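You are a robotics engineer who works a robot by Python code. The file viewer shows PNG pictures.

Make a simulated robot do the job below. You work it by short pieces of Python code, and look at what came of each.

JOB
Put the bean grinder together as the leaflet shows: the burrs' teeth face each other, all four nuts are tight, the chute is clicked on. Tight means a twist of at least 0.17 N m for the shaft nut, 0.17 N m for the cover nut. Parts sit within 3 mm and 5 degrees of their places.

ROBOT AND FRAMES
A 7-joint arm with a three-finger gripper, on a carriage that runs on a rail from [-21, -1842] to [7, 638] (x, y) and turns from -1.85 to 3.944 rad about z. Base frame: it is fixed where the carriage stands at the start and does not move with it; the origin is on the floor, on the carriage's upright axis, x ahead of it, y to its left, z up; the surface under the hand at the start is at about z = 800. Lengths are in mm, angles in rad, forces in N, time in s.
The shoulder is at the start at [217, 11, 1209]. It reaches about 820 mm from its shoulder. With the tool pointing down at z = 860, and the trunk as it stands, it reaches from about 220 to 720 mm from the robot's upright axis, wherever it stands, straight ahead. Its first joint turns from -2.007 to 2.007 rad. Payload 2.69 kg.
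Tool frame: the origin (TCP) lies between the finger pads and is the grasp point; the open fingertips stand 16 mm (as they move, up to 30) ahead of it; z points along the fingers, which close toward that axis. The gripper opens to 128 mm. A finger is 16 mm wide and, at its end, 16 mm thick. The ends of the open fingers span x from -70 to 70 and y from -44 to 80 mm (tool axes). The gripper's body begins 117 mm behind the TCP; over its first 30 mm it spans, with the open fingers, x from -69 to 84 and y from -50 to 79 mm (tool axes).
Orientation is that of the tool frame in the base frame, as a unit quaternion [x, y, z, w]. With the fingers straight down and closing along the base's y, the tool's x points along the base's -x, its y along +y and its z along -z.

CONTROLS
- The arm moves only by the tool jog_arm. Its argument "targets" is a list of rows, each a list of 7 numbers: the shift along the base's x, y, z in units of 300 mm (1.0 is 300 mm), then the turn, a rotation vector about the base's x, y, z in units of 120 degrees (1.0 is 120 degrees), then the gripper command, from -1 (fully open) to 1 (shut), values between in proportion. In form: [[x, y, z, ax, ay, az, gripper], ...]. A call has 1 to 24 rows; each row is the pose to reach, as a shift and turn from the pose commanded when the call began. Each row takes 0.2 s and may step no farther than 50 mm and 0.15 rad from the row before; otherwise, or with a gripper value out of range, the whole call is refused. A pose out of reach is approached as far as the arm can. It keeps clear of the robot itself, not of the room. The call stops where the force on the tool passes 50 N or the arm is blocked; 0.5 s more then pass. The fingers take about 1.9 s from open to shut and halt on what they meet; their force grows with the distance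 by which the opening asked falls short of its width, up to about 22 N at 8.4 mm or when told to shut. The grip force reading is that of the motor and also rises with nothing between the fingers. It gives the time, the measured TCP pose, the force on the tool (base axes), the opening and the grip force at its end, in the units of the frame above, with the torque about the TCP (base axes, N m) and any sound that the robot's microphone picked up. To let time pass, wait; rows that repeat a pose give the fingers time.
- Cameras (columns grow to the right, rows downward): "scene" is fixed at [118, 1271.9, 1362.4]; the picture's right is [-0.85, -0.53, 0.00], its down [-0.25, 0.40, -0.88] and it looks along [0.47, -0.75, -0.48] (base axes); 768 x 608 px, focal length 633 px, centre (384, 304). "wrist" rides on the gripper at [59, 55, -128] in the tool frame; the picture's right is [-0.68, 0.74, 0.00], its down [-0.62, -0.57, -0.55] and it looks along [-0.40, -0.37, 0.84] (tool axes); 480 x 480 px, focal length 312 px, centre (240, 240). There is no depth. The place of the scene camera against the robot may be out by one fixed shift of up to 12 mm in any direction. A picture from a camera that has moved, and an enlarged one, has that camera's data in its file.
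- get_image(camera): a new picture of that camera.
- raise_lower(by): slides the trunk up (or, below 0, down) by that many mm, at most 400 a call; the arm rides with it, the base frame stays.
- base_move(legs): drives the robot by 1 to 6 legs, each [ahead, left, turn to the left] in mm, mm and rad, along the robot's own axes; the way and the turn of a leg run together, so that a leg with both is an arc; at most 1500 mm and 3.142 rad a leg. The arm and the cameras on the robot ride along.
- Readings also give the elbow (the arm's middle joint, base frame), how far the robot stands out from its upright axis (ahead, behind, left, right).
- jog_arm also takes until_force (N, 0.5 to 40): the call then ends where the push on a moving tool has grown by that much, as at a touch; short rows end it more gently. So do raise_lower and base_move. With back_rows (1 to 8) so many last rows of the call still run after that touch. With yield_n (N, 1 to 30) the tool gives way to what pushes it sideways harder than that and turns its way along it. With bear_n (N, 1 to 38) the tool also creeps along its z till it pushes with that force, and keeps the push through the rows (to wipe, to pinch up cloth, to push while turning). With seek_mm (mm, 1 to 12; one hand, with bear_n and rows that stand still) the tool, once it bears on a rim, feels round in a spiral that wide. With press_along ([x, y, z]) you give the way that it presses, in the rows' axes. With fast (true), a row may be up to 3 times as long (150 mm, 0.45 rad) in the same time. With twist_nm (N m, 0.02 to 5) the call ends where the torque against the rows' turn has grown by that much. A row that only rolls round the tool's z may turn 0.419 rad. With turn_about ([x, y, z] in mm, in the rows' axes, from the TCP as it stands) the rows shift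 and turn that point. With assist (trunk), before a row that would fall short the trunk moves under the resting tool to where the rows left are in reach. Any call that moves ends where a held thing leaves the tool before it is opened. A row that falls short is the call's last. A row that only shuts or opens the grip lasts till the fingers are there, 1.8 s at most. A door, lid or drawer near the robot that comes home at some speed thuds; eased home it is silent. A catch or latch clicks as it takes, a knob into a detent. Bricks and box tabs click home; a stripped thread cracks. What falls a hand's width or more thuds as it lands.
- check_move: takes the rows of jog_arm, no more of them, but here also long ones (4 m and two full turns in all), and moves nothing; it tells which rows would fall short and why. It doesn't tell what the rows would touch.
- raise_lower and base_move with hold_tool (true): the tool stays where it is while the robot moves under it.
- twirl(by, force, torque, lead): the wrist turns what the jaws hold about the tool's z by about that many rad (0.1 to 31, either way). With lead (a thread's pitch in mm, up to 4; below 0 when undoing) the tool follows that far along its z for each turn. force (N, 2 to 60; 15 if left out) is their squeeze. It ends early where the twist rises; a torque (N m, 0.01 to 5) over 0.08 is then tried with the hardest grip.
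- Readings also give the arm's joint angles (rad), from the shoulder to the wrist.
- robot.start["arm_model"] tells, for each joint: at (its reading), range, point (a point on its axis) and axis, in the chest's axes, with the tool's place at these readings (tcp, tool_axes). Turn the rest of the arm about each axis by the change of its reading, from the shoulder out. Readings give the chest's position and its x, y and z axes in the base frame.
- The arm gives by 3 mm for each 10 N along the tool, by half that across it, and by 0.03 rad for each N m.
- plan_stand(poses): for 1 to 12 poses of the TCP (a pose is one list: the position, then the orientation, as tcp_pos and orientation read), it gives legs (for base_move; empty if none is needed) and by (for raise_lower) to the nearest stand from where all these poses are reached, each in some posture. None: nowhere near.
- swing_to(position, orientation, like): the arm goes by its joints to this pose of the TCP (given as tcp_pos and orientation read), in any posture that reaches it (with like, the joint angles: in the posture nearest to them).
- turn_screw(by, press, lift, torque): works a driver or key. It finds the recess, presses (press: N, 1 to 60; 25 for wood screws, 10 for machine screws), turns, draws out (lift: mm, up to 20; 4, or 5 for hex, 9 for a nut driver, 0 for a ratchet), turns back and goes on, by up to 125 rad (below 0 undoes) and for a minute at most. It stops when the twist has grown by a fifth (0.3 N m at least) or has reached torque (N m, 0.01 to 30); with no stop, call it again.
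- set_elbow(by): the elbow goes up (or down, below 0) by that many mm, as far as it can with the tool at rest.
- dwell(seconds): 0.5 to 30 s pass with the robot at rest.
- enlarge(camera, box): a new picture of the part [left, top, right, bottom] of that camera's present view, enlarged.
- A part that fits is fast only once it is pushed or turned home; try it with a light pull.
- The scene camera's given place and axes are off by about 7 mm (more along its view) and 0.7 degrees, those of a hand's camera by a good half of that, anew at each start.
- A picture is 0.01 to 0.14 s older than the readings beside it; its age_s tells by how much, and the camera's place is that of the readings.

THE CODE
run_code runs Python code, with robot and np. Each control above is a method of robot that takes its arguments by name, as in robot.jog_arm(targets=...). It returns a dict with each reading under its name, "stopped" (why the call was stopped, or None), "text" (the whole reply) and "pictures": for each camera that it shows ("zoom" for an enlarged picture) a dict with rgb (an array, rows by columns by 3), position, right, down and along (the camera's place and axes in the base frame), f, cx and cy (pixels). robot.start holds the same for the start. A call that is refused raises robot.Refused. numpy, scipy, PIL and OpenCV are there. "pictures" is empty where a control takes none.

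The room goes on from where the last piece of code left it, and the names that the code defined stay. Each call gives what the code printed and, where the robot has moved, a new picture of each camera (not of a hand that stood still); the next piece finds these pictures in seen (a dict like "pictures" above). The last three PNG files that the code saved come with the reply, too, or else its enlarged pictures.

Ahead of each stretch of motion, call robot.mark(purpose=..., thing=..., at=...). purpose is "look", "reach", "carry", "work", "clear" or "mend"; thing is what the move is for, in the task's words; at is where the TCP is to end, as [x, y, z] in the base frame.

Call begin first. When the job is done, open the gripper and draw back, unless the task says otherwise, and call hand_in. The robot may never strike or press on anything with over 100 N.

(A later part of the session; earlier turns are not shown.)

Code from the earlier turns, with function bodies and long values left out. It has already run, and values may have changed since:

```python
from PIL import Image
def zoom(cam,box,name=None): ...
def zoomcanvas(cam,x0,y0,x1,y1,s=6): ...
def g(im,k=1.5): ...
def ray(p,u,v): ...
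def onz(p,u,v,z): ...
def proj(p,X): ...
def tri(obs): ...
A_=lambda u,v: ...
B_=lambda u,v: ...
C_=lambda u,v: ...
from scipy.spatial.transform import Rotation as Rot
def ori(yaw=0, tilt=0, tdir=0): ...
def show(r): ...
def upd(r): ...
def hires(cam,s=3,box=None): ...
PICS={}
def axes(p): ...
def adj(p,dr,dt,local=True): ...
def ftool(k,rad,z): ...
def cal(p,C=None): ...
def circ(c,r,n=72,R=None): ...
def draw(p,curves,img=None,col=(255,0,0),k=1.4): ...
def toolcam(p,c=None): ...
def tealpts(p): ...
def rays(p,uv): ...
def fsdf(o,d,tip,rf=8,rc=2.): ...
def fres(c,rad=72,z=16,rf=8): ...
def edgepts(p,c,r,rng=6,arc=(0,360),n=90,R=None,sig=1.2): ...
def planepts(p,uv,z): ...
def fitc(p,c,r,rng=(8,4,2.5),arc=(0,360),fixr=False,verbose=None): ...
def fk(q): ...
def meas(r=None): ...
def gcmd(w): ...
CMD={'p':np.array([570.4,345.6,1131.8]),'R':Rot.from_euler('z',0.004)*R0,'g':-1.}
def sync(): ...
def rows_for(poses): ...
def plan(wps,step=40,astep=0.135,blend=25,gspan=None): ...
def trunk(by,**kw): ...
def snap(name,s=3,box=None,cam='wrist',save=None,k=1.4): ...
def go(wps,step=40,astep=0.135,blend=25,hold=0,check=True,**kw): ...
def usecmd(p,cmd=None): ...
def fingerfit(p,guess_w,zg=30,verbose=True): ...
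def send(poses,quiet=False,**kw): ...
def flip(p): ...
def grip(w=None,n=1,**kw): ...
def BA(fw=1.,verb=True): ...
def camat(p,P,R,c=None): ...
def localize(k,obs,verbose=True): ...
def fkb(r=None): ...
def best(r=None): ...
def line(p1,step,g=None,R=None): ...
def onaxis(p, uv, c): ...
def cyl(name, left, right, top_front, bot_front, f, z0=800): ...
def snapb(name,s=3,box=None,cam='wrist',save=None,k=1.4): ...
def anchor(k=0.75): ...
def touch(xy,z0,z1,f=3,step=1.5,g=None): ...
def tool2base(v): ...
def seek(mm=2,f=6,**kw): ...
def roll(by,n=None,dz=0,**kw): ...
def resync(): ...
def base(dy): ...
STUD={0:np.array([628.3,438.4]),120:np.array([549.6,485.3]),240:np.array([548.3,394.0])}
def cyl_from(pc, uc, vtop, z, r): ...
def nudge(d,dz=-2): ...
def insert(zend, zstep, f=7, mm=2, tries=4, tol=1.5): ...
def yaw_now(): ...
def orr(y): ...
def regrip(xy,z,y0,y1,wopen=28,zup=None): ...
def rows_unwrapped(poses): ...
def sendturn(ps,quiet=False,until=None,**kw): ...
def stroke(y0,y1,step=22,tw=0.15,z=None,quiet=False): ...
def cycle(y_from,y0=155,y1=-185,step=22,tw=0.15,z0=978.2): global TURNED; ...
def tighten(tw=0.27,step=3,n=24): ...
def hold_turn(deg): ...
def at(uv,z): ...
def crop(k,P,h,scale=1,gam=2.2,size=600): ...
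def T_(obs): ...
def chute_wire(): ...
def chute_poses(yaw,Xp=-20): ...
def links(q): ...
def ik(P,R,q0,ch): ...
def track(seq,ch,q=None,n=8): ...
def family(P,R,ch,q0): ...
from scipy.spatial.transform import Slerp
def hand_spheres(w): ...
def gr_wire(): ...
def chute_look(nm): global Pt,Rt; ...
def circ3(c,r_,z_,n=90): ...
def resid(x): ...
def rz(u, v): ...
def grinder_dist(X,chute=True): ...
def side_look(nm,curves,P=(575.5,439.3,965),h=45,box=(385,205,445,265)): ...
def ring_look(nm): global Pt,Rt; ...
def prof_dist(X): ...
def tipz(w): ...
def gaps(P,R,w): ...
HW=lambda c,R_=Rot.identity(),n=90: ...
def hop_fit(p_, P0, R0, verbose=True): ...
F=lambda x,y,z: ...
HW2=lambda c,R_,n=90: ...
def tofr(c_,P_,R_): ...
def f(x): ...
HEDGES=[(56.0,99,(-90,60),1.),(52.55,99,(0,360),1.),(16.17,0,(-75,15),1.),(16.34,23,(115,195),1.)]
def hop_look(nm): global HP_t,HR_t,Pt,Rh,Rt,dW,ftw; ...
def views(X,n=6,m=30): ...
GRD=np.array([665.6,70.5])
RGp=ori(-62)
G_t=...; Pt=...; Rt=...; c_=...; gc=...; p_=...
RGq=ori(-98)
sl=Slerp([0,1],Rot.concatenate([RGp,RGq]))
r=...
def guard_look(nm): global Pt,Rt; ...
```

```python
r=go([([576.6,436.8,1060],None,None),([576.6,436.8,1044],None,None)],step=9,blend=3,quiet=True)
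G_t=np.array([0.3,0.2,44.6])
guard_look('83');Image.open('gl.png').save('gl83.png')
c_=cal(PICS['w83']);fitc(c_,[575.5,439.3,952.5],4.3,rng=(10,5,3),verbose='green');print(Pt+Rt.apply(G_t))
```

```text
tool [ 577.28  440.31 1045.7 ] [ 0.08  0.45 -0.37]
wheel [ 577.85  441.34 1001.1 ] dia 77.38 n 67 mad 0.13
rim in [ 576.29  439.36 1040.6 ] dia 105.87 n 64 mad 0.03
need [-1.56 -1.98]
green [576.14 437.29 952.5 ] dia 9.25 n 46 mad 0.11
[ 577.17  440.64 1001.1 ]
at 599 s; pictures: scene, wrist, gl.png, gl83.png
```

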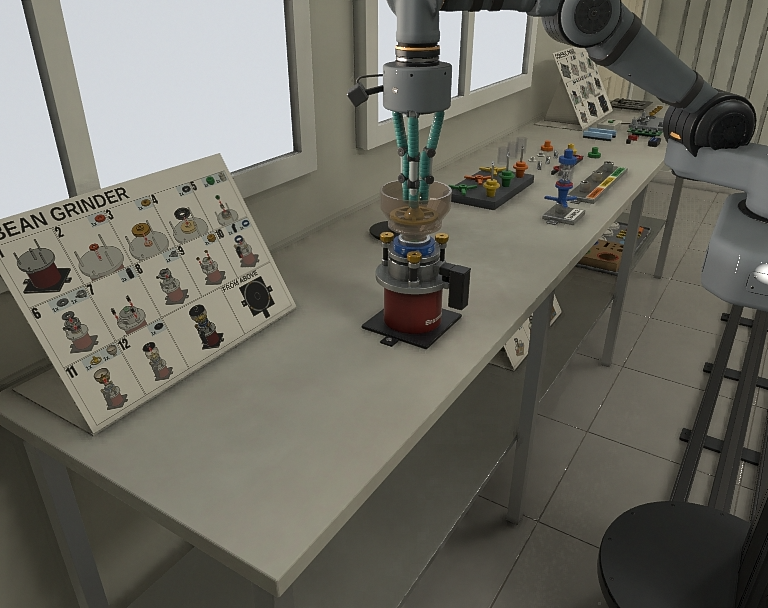

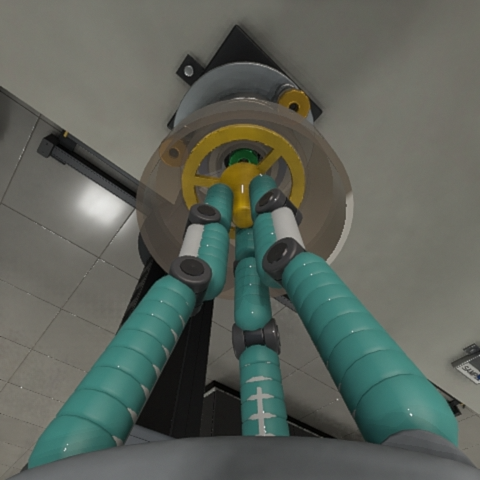

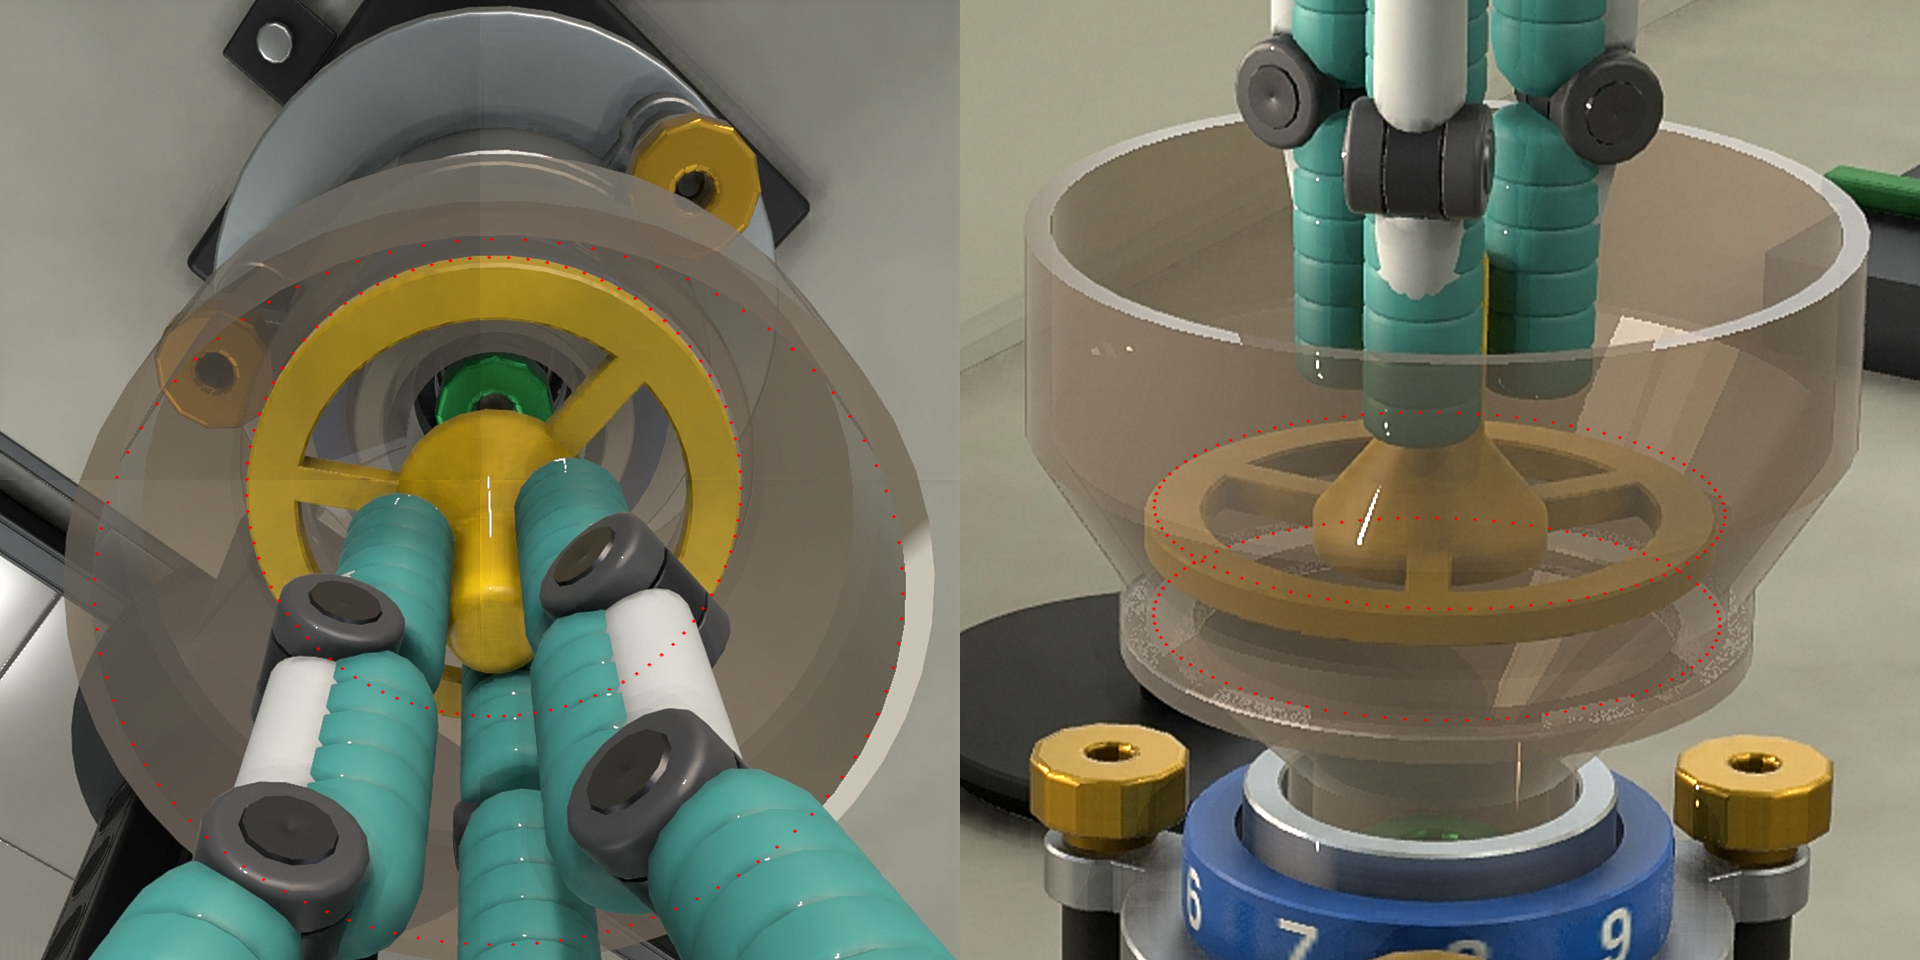

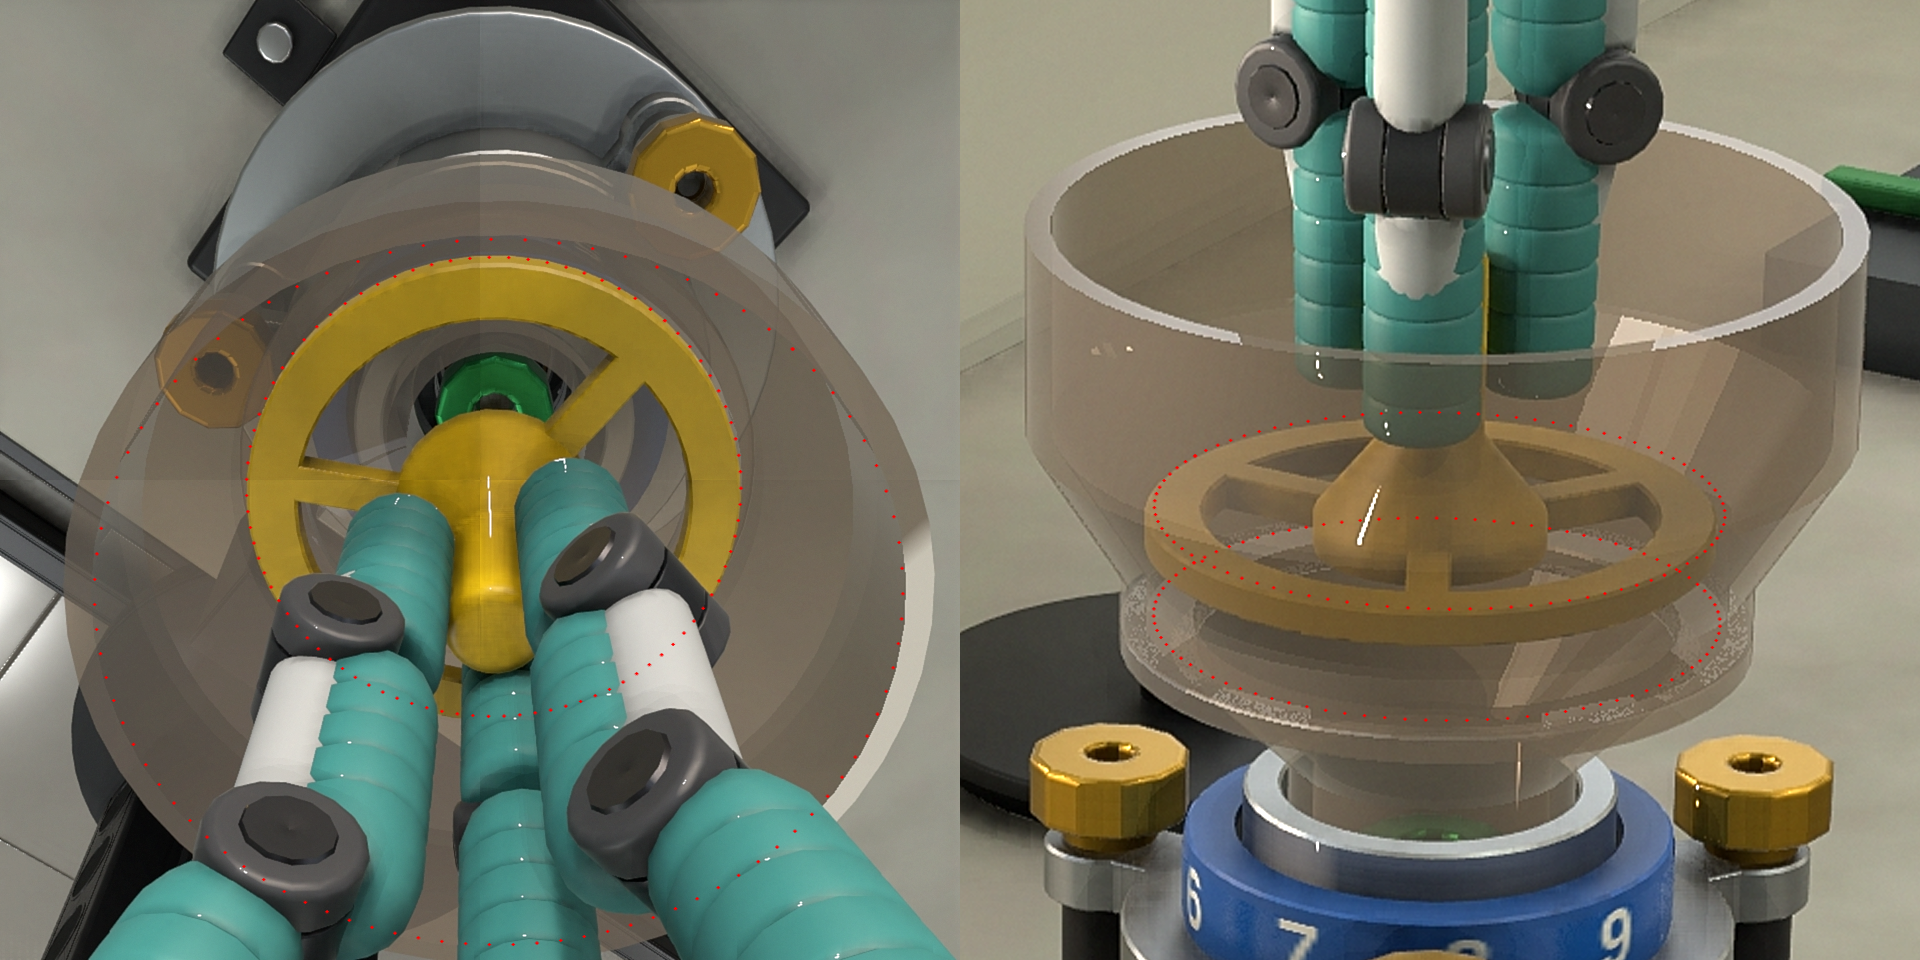

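```python
z0=CMD['p'][2]
r=touch(CMD['p'][:2]+[-0.8,-1.2],z0-2,z0-20,f=3.5,step=2.0)
print('wheel bottom',best()[2]-49.3)
guard_look('84');Image.open('gl.png').save('gl84.png')
```

```text
t 601.3 tcp [574.7, 440.7, 1033.9] q [0.757, 0.654, -0.001, -0.003] F [-0.6, 0.3, 0.3] T [-0.01, -0.02, 0.02] w 13.8 gf 21.7 stop stopped in row 8: the force on the tool changed by as much as was asked; the commanded pose now lies on the row's line, as far along as the tool got
    joint angles: [0.37, -1.037, 0.852, 0.77, -0.578, 1.845, 1.82] | joints allow a turn about the tool's z of: [1.222, -4.712] | best [ 575.57  438.65 1034.68] cmd [ 576.14  436.11 1034.84]
wheel bottom 985.3808057118617
tool [ 575.57  438.65 1034.68] [ 0.14  0.34 -0.38]
wheel [576.2  439.58 990.08] dia 77.40 n 68 mad 0.14
rim in [ 576.23  439.44 1040.6 ] dia 105.61 n 57 mad 0.04
need [ 0.03 -0.14]
at 601 s; pictures: scene, wrist, gl.png, gl84.png
```

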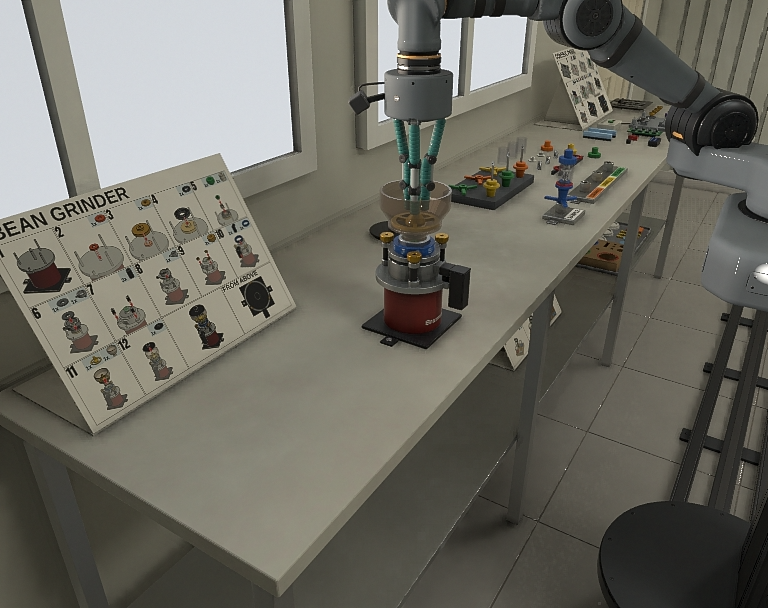

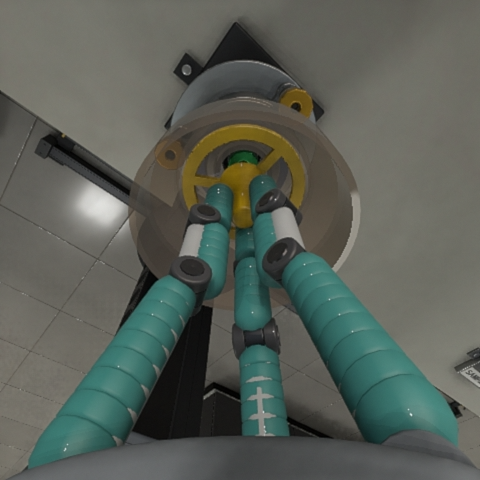

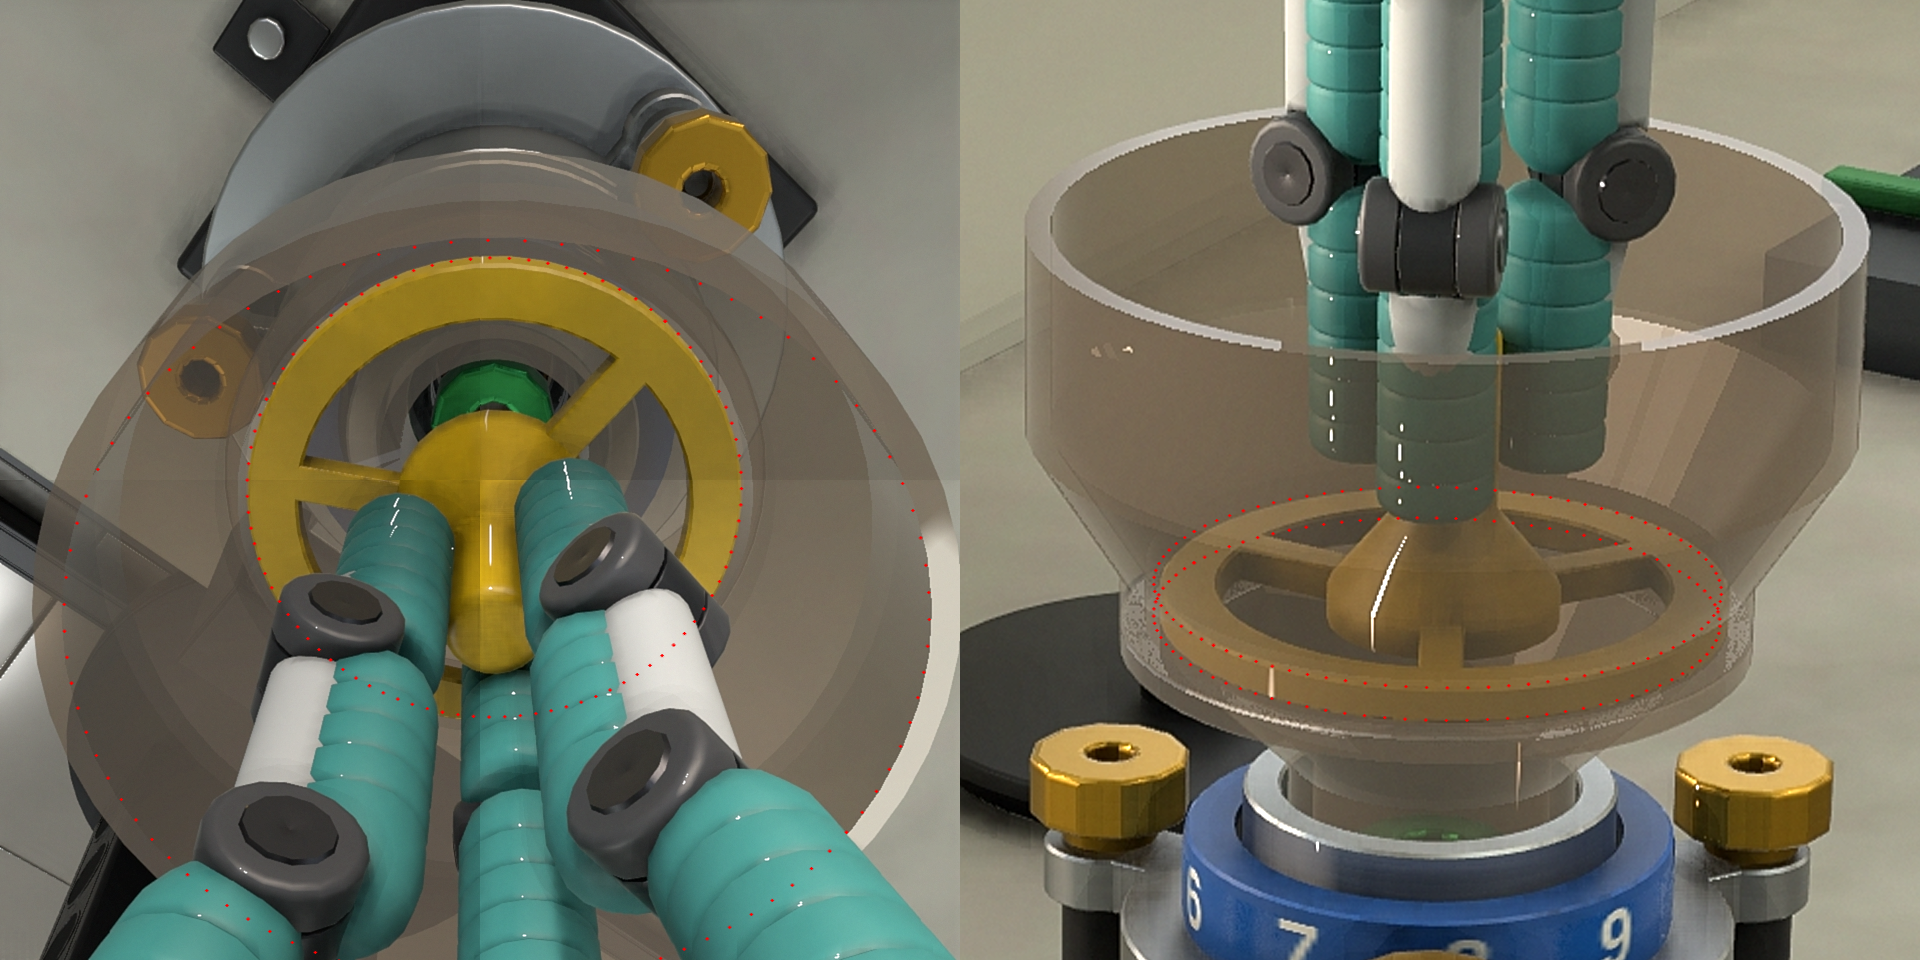

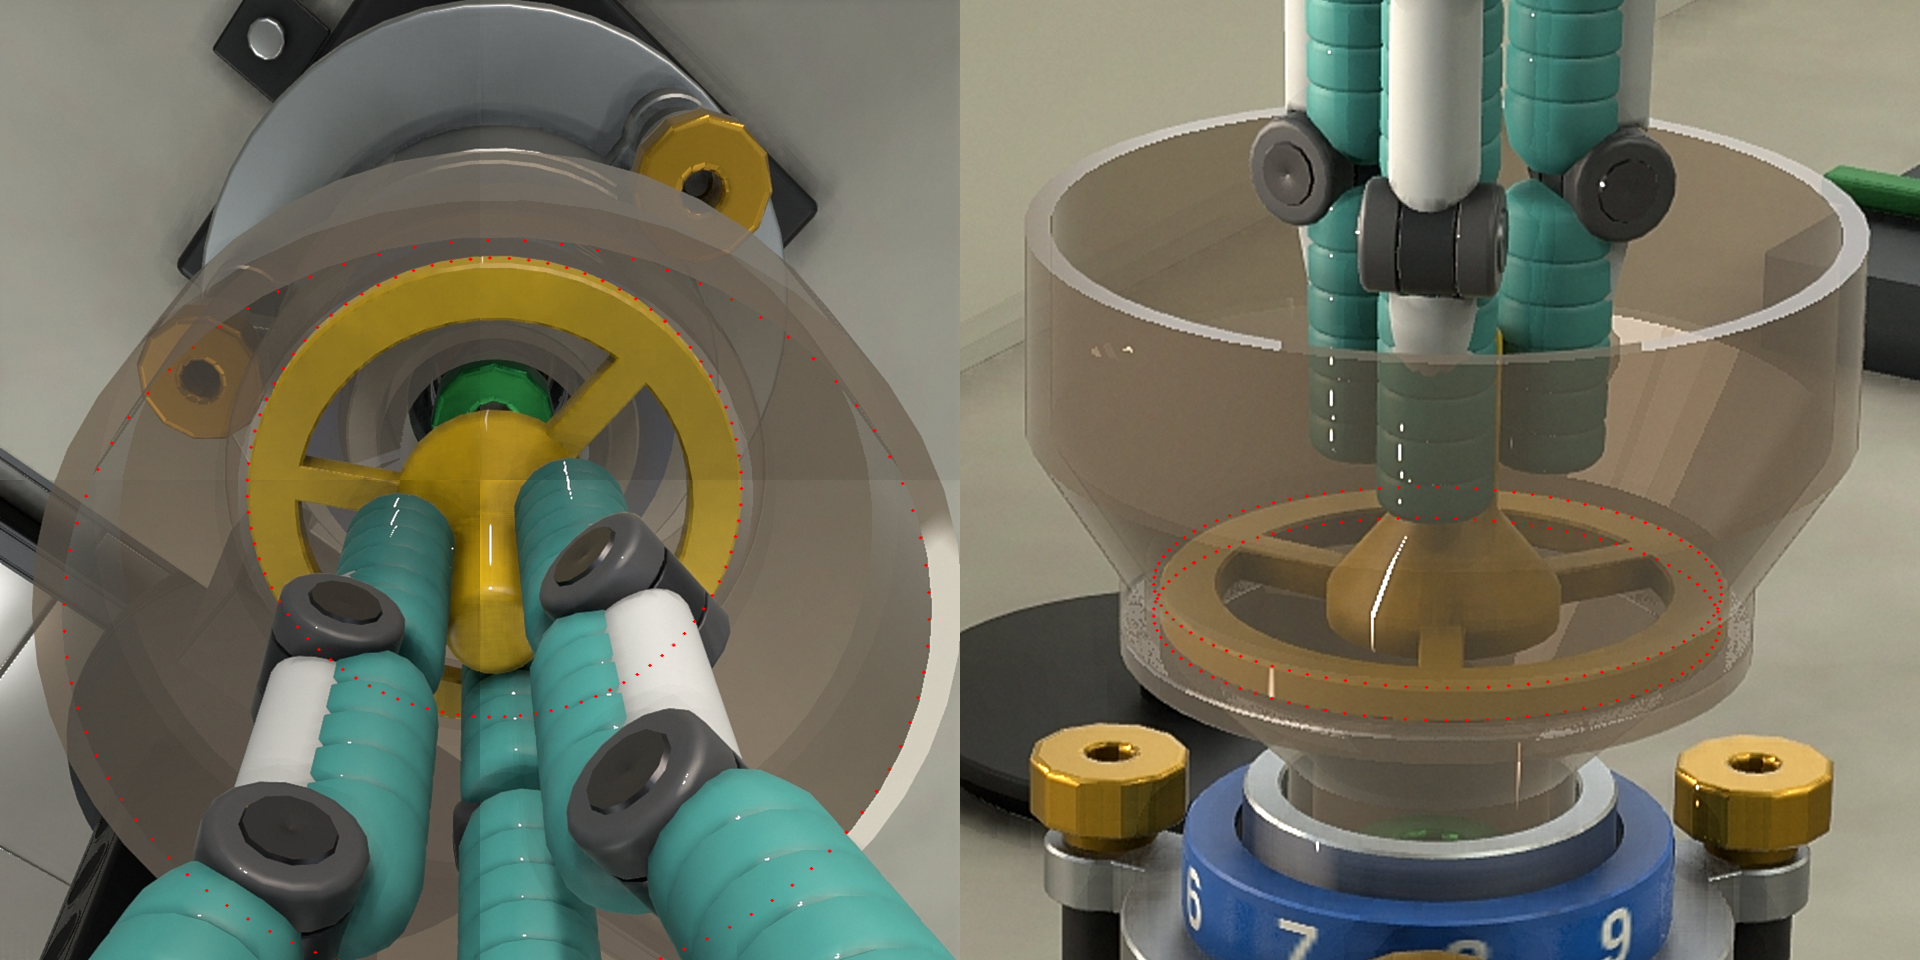

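```python
robot.mark(purpose='clear',thing='yellow guard',at=[576,438,1095])
r=grip(27,quiet=True);print(r['grip_width'],r['wrist_force'])
LID=np.array([818.0,98.0]);RL=ori(-97.3,17,-7.3)
TL=np.array([0,0,29.75])+RL.apply([0,0,11.5-29.5])
PL=np.array([*LID,800])+TL;print(PL)
sl=Slerp([0,1],Rot.concatenate([RGq,RL]))
robot.mark(purpose='reach',thing='lid',at=[float(x) for x in PL])
wps=[([576.1,436.8,1075],RGq,gcmd(28)),([580,428,1100],RGq,gcmd(30)),([650,300,1085],sl(0.45),gcmd(40)),(PL+RL.apply([0,0,-95]),RL,gcmd(46)),(PL+RL.apply([0,0,-36]),RL,gcmd(46))]
print(robot.check_move(targets=[[float(x) for x in row] for row in rows_for([(np.array(w_[0],float),w_[1],0) for w_ in wps]+[(PL,RL,0),(PL+[3,0,-2],RL,0)])])['text'])
r=go(wps,step=36,blend=14)
Rt=Rot.concatenate([meas()[1],fkb()[1]]).mean();Pt=best();print((Rt*RL.inv()).as_rotvec(degrees=True))
p_=snapb('w85',4,(120,60,360,300),'wrist');c_=cal(p_)
lc,_=fitc(c_,[*LID,810],57,rng=(20,8,4),verbose='lid');kc,_=fitc(c_,[*lc[:2],831.5],13.2,rng=(10,5,3),verbose='knob')
Image.fromarray(draw(c_,[circ3(lc,57,810),circ3(lc,13.25,831.5,40),circ3(lc,13.25,827,40),circ3(lc,10.5,811,40)],k=2)).save('w85.png')
```

```text
26.8 [0.4, 0.4, -0.1]
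[812.78  98.67 846.96]
every row is in reach
t 606.0 tcp [802.5, 106.9, 879.0] q [0.746, 0.65, 0.095, 0.108] F [0.5, -0.3, -0.2] T [0.02, -0.04, -0.01] w 45.1 gf 0.0 stop None
    joint angles: [0.524, -0.503, 1.314, 0.496, -0.382, 1.229, 1.386] | joints allow a turn about the tool's z of: [1.745, -4.363] | best [802.44 104.68 879.06] cmd [802.34 100.01 881.39]
[ 0.16  0.44 -0.63]
lid [819.06  98.5  810.  ] dia 114.79 n 67 mad 0.04
knob [819.43  98.21 831.5 ] dia 26.48 n 87 mad 0.08
at 606 s; pictures: scene, wrist, w85.png
```

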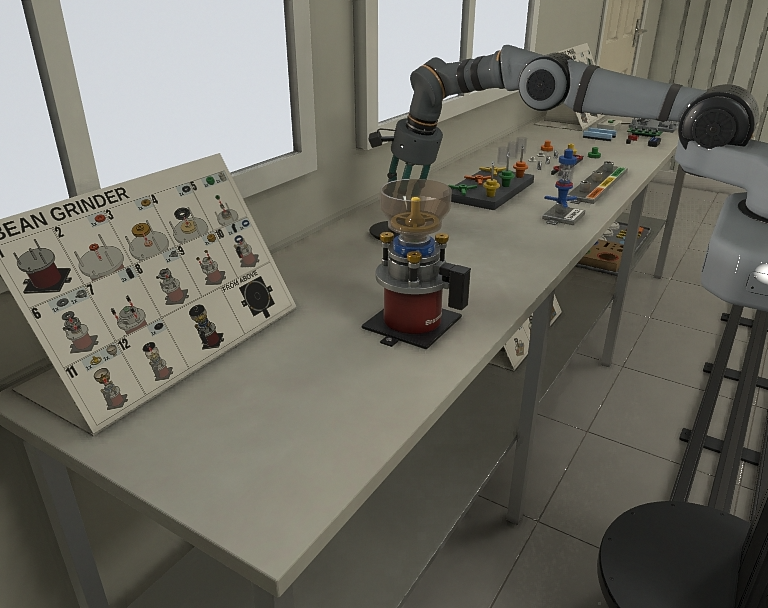

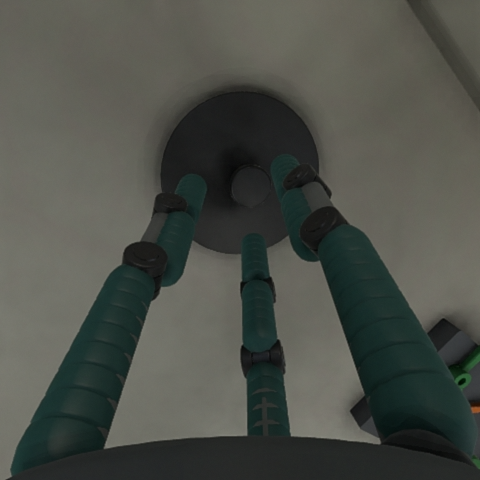

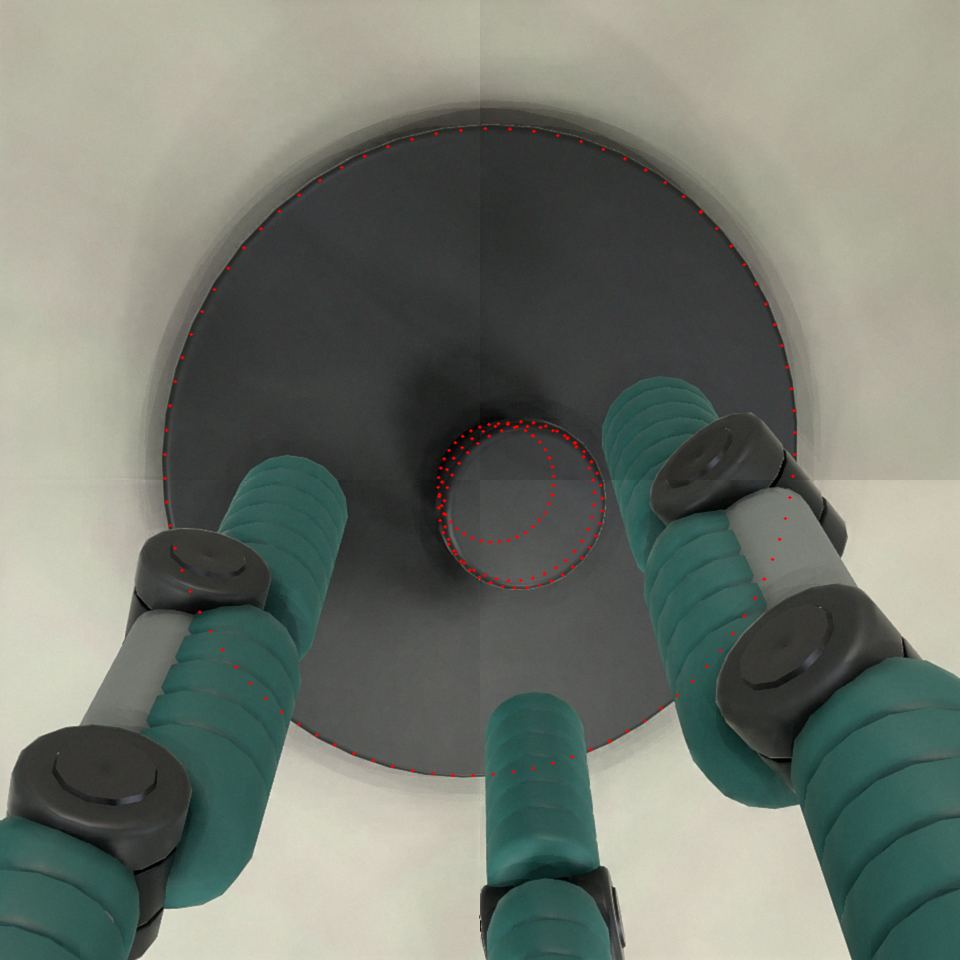

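```python
LID=np.array([819.2,98.4]);PL=np.array([*LID,800])+TL
tgt=PL-np.array([0.3,3.3,-2.0])
ps=plan([(tgt+RL.apply([0,0,-22]),RL,gcmd(44)),(tgt+RL.apply([0,0,-7]),RL,gcmd(38))],step=9,blend=3)
r=send(ps,quiet=True)
r=send(line(tgt,2.5),until_force=3,quiet=True);print(r['stopped'],r['wrist_force'])
Rt=Rot.concatenate([meas()[1],fkb()[1]]).mean();Pt=best()
p_=snapb('w86',4,(120,60,360,330),'wrist');c_=cal(p_)
lc,_=fitc(c_,[*LID,810],57.3,rng=(14,8,4),verbose='lid');kc,_=fitc(c_,[*lc[:2],831.5],13.2,rng=(10,5,3),verbose='knob')
print('head in tool',Rt.inv().apply(np.array([*kc[:2],829.75])-Pt),Pt-PL)
Image.fromarray(draw(c_,[circ3(lc,57.3,810),circ3(lc,13.25,831.5,40)],k=2)).save('w86.png')
```

```text
None [-0.2, 0.0, 0.1]
lid [818.93  98.59 810.  ] dia 114.71 n 69 mad 0.06
knob [818.72  98.36 831.5 ] dia 26.88 n 71 mad 0.07
head in tool [ 0.52 -0.93 18.66] [ 0.3  -0.64  0.94]
at 608 s; pictures: scene, wrist, w86.png
```

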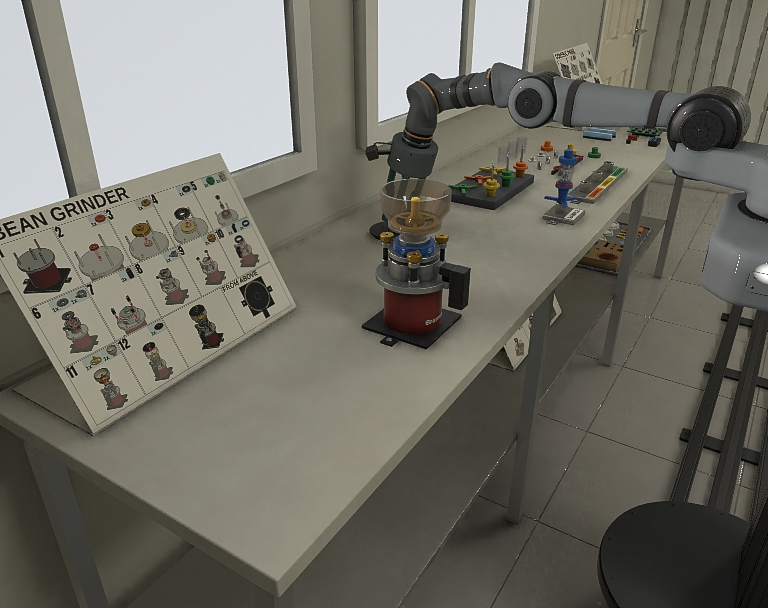

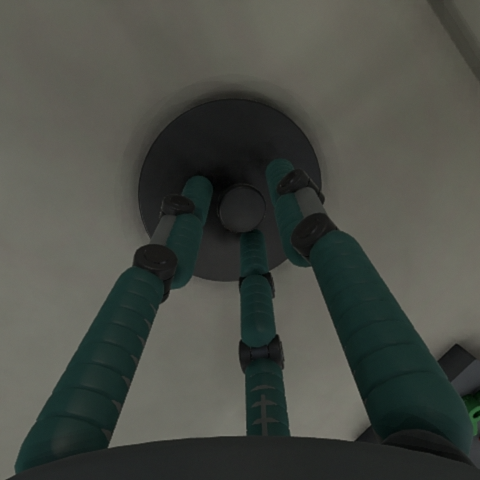

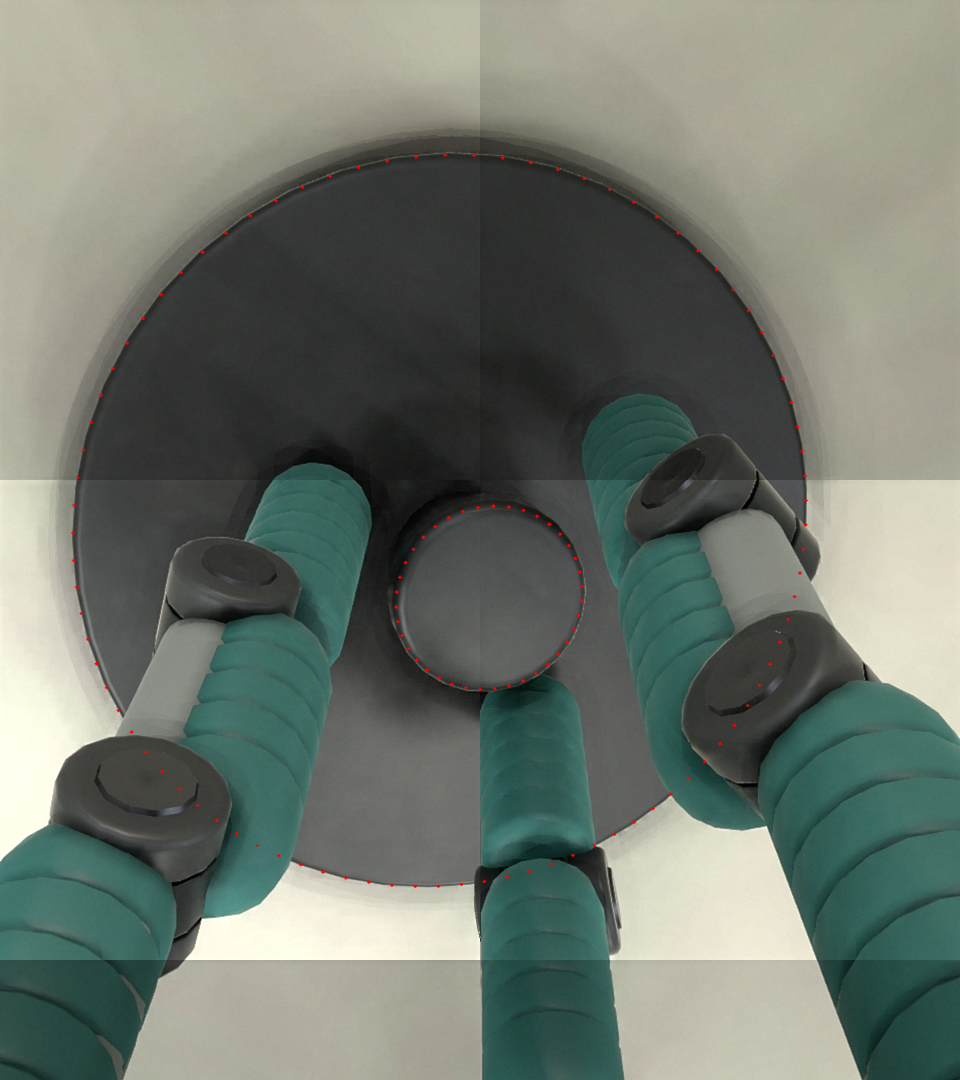

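```python
LP0=Rt.inv().apply(np.array([*lc[:2],800])-Pt);LR0=Rt.inv()
def part_fit(p_,P0,R0,EDG,rngs=(10,5,3)):
    global HEDGES
    sv=HEDGES;HEDGES=EDG
    try:return hop_fit(p_,P0,R0)
    finally:HEDGES=sv
LEDG=[(57.35,10,(0,360),1.),(13.4,31.5,(0,360),1.)]
part_fit(PICS['w86'],LP0,LR0,LEDG)
r=grip(None,quiet=True);print(best(),r['wrist_force'],r['grip_width'])
p_=snapb('w87',4,(120,60,360,330),'wrist');LP,LR=part_fit(p_,LP0,LR0,LEDG)
robot.mark(purpose='carry',thing='lid',at=[570,440,1081])
r=send(line(CMD['p']+[-6,2,16],6),quiet=True);print(best(),r['wrist_force'],r['grip_width'])
p_=snapb('w88',4,(120,60,360,330),'wrist');LP,LR=part_fit(p_,LP,LR,LEDG)
print('total',(LR0.inv()*LR).as_rotvec(degrees=True),LP-LP0)
LWf=lambda P_,R_:[P_+R_.apply(circ3((0,0),r_,z_)) for r_,z_ in [(57.35,10),(13.4,31.5)]]
Image.fromarray(draw(toolcam(p_),LWf(LP,LR),k=2)).save('w88.png')
```

```text
hopper shift [ 0.04  0.03 -0.3   0.55 -0.4 ] mad 0.07
[813.87  98.36 846.59] [0.1, 0.2, -0.5] 25.9
hopper shift [-0.67  0.66 -1.05 -0.18 -0.81] mad 0.09
[807.4  100.17 864.98] [0.1, 0.5, 0.5] 25.9
hopper shift [ 0.01  0.11 -0.12  0.62  0.77] mad 0.09
total [ 0.25 -0.03  0.  ] [-0.65  0.77 -1.17]
at 617 s; pictures: scene, wrist, w88.png
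```

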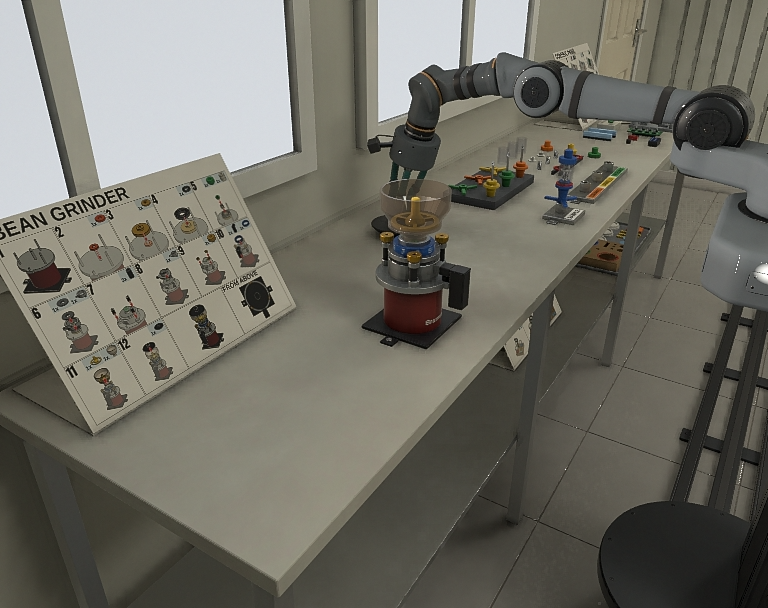

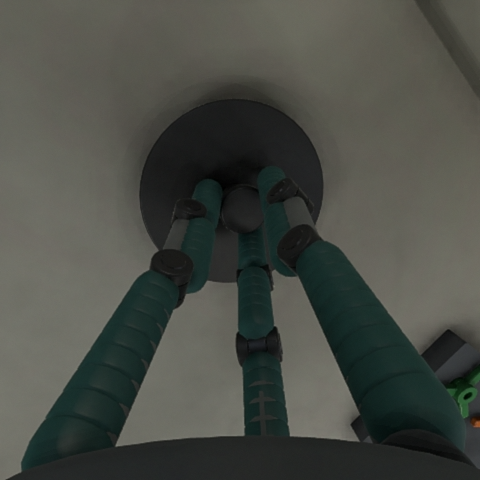

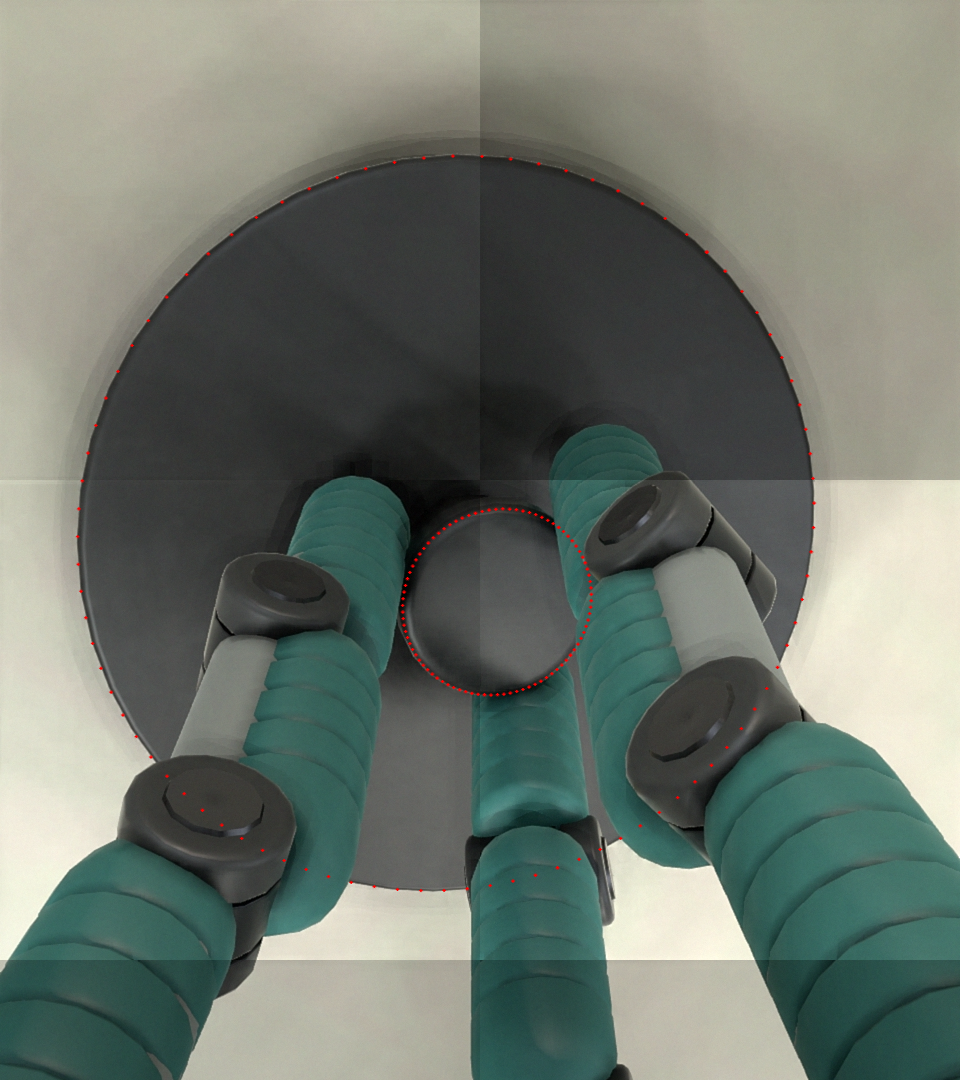

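```python
RL2=Rot.from_rotvec(np.radians([-0.15,-0.35,0]))*LR.inv()
off=-LR.inv().apply(LP);print(off)
F=lambda x,y,z:np.array([x,y,z])+off
r=go([(F(770,130,900),RL2,None),(F(660,290,1062),RL2,None),(F(584,425,1070),RL2,None),(F(576,438,1062),RL2,None),(F(575.6,438.5,1049),RL2,None)],step=32,blend=16)
def lid_look(nm):
    global Rt,Pt,lf,Rl
    Rt=Rot.concatenate([meas()[1],fkb()[1]]).mean();Pt=best()
    lf=Pt+Rt.apply(LP);Rl=Rt*LR;print('lid foot',lf,'lean',np.degrees(Rl.apply([0,0,1])[:2]))
    p_=snapb('w'+nm,4,(120,0,360,330),'wrist');c_=cal(p_)
    snapb('s'+nm,6,(365,150,465,250),'scene');B=crop('s'+nm,[575.5,439.3,1035],68,size=1320)
    cur=[circ3((575.5,439.3),56,1040.6),circ3((575.5,439.3),56,1011.6)]
    a_=draw(c_,cur+[circ3((575.5,439.3),63,900),circ3(STUD[0],11.2,954.3,24),circ3(STUD[120],11.2,954.3,24)],k=1.7);a_=draw(c_,LWf(lf,Rl),img=a_,col=(0,255,255))
    b_=draw(B,cur,k=1.7);b_=draw(B,LWf(lf,Rl)+[lf+Rl.apply(circ3((0,0),51.5,0))],img=b_,col=(0,255,255))
    Image.fromarray(np.hstack([a_,b_])).save('ll.png')
lid_look('89');Image.open('ll.png').save('ll89.png')
```

```text
[-4.94  0.75 46.56]
t 622.8 tcp [569.3, 445.0, 1092.3] q [0.749, 0.647, 0.092, 0.111] F [0.1, -0.2, -1.2] T [-0.02, 0.0, 0.0] w 25.9 gf 21.4 stop None
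    joint angles: [0.531, -1.379, 0.717, 0.843, -0.78, 1.726, 2.07] | joints allow a turn about the tool's z of: [1.396, -5.061] | best [ 569.63  442.89 1092.68] cmd [ 570.66  439.25 1095.56]
lid foot [ 574.61  441.92 1046.13] lean [-0.05  0.22]
at 624 s; pictures: scene, wrist
```

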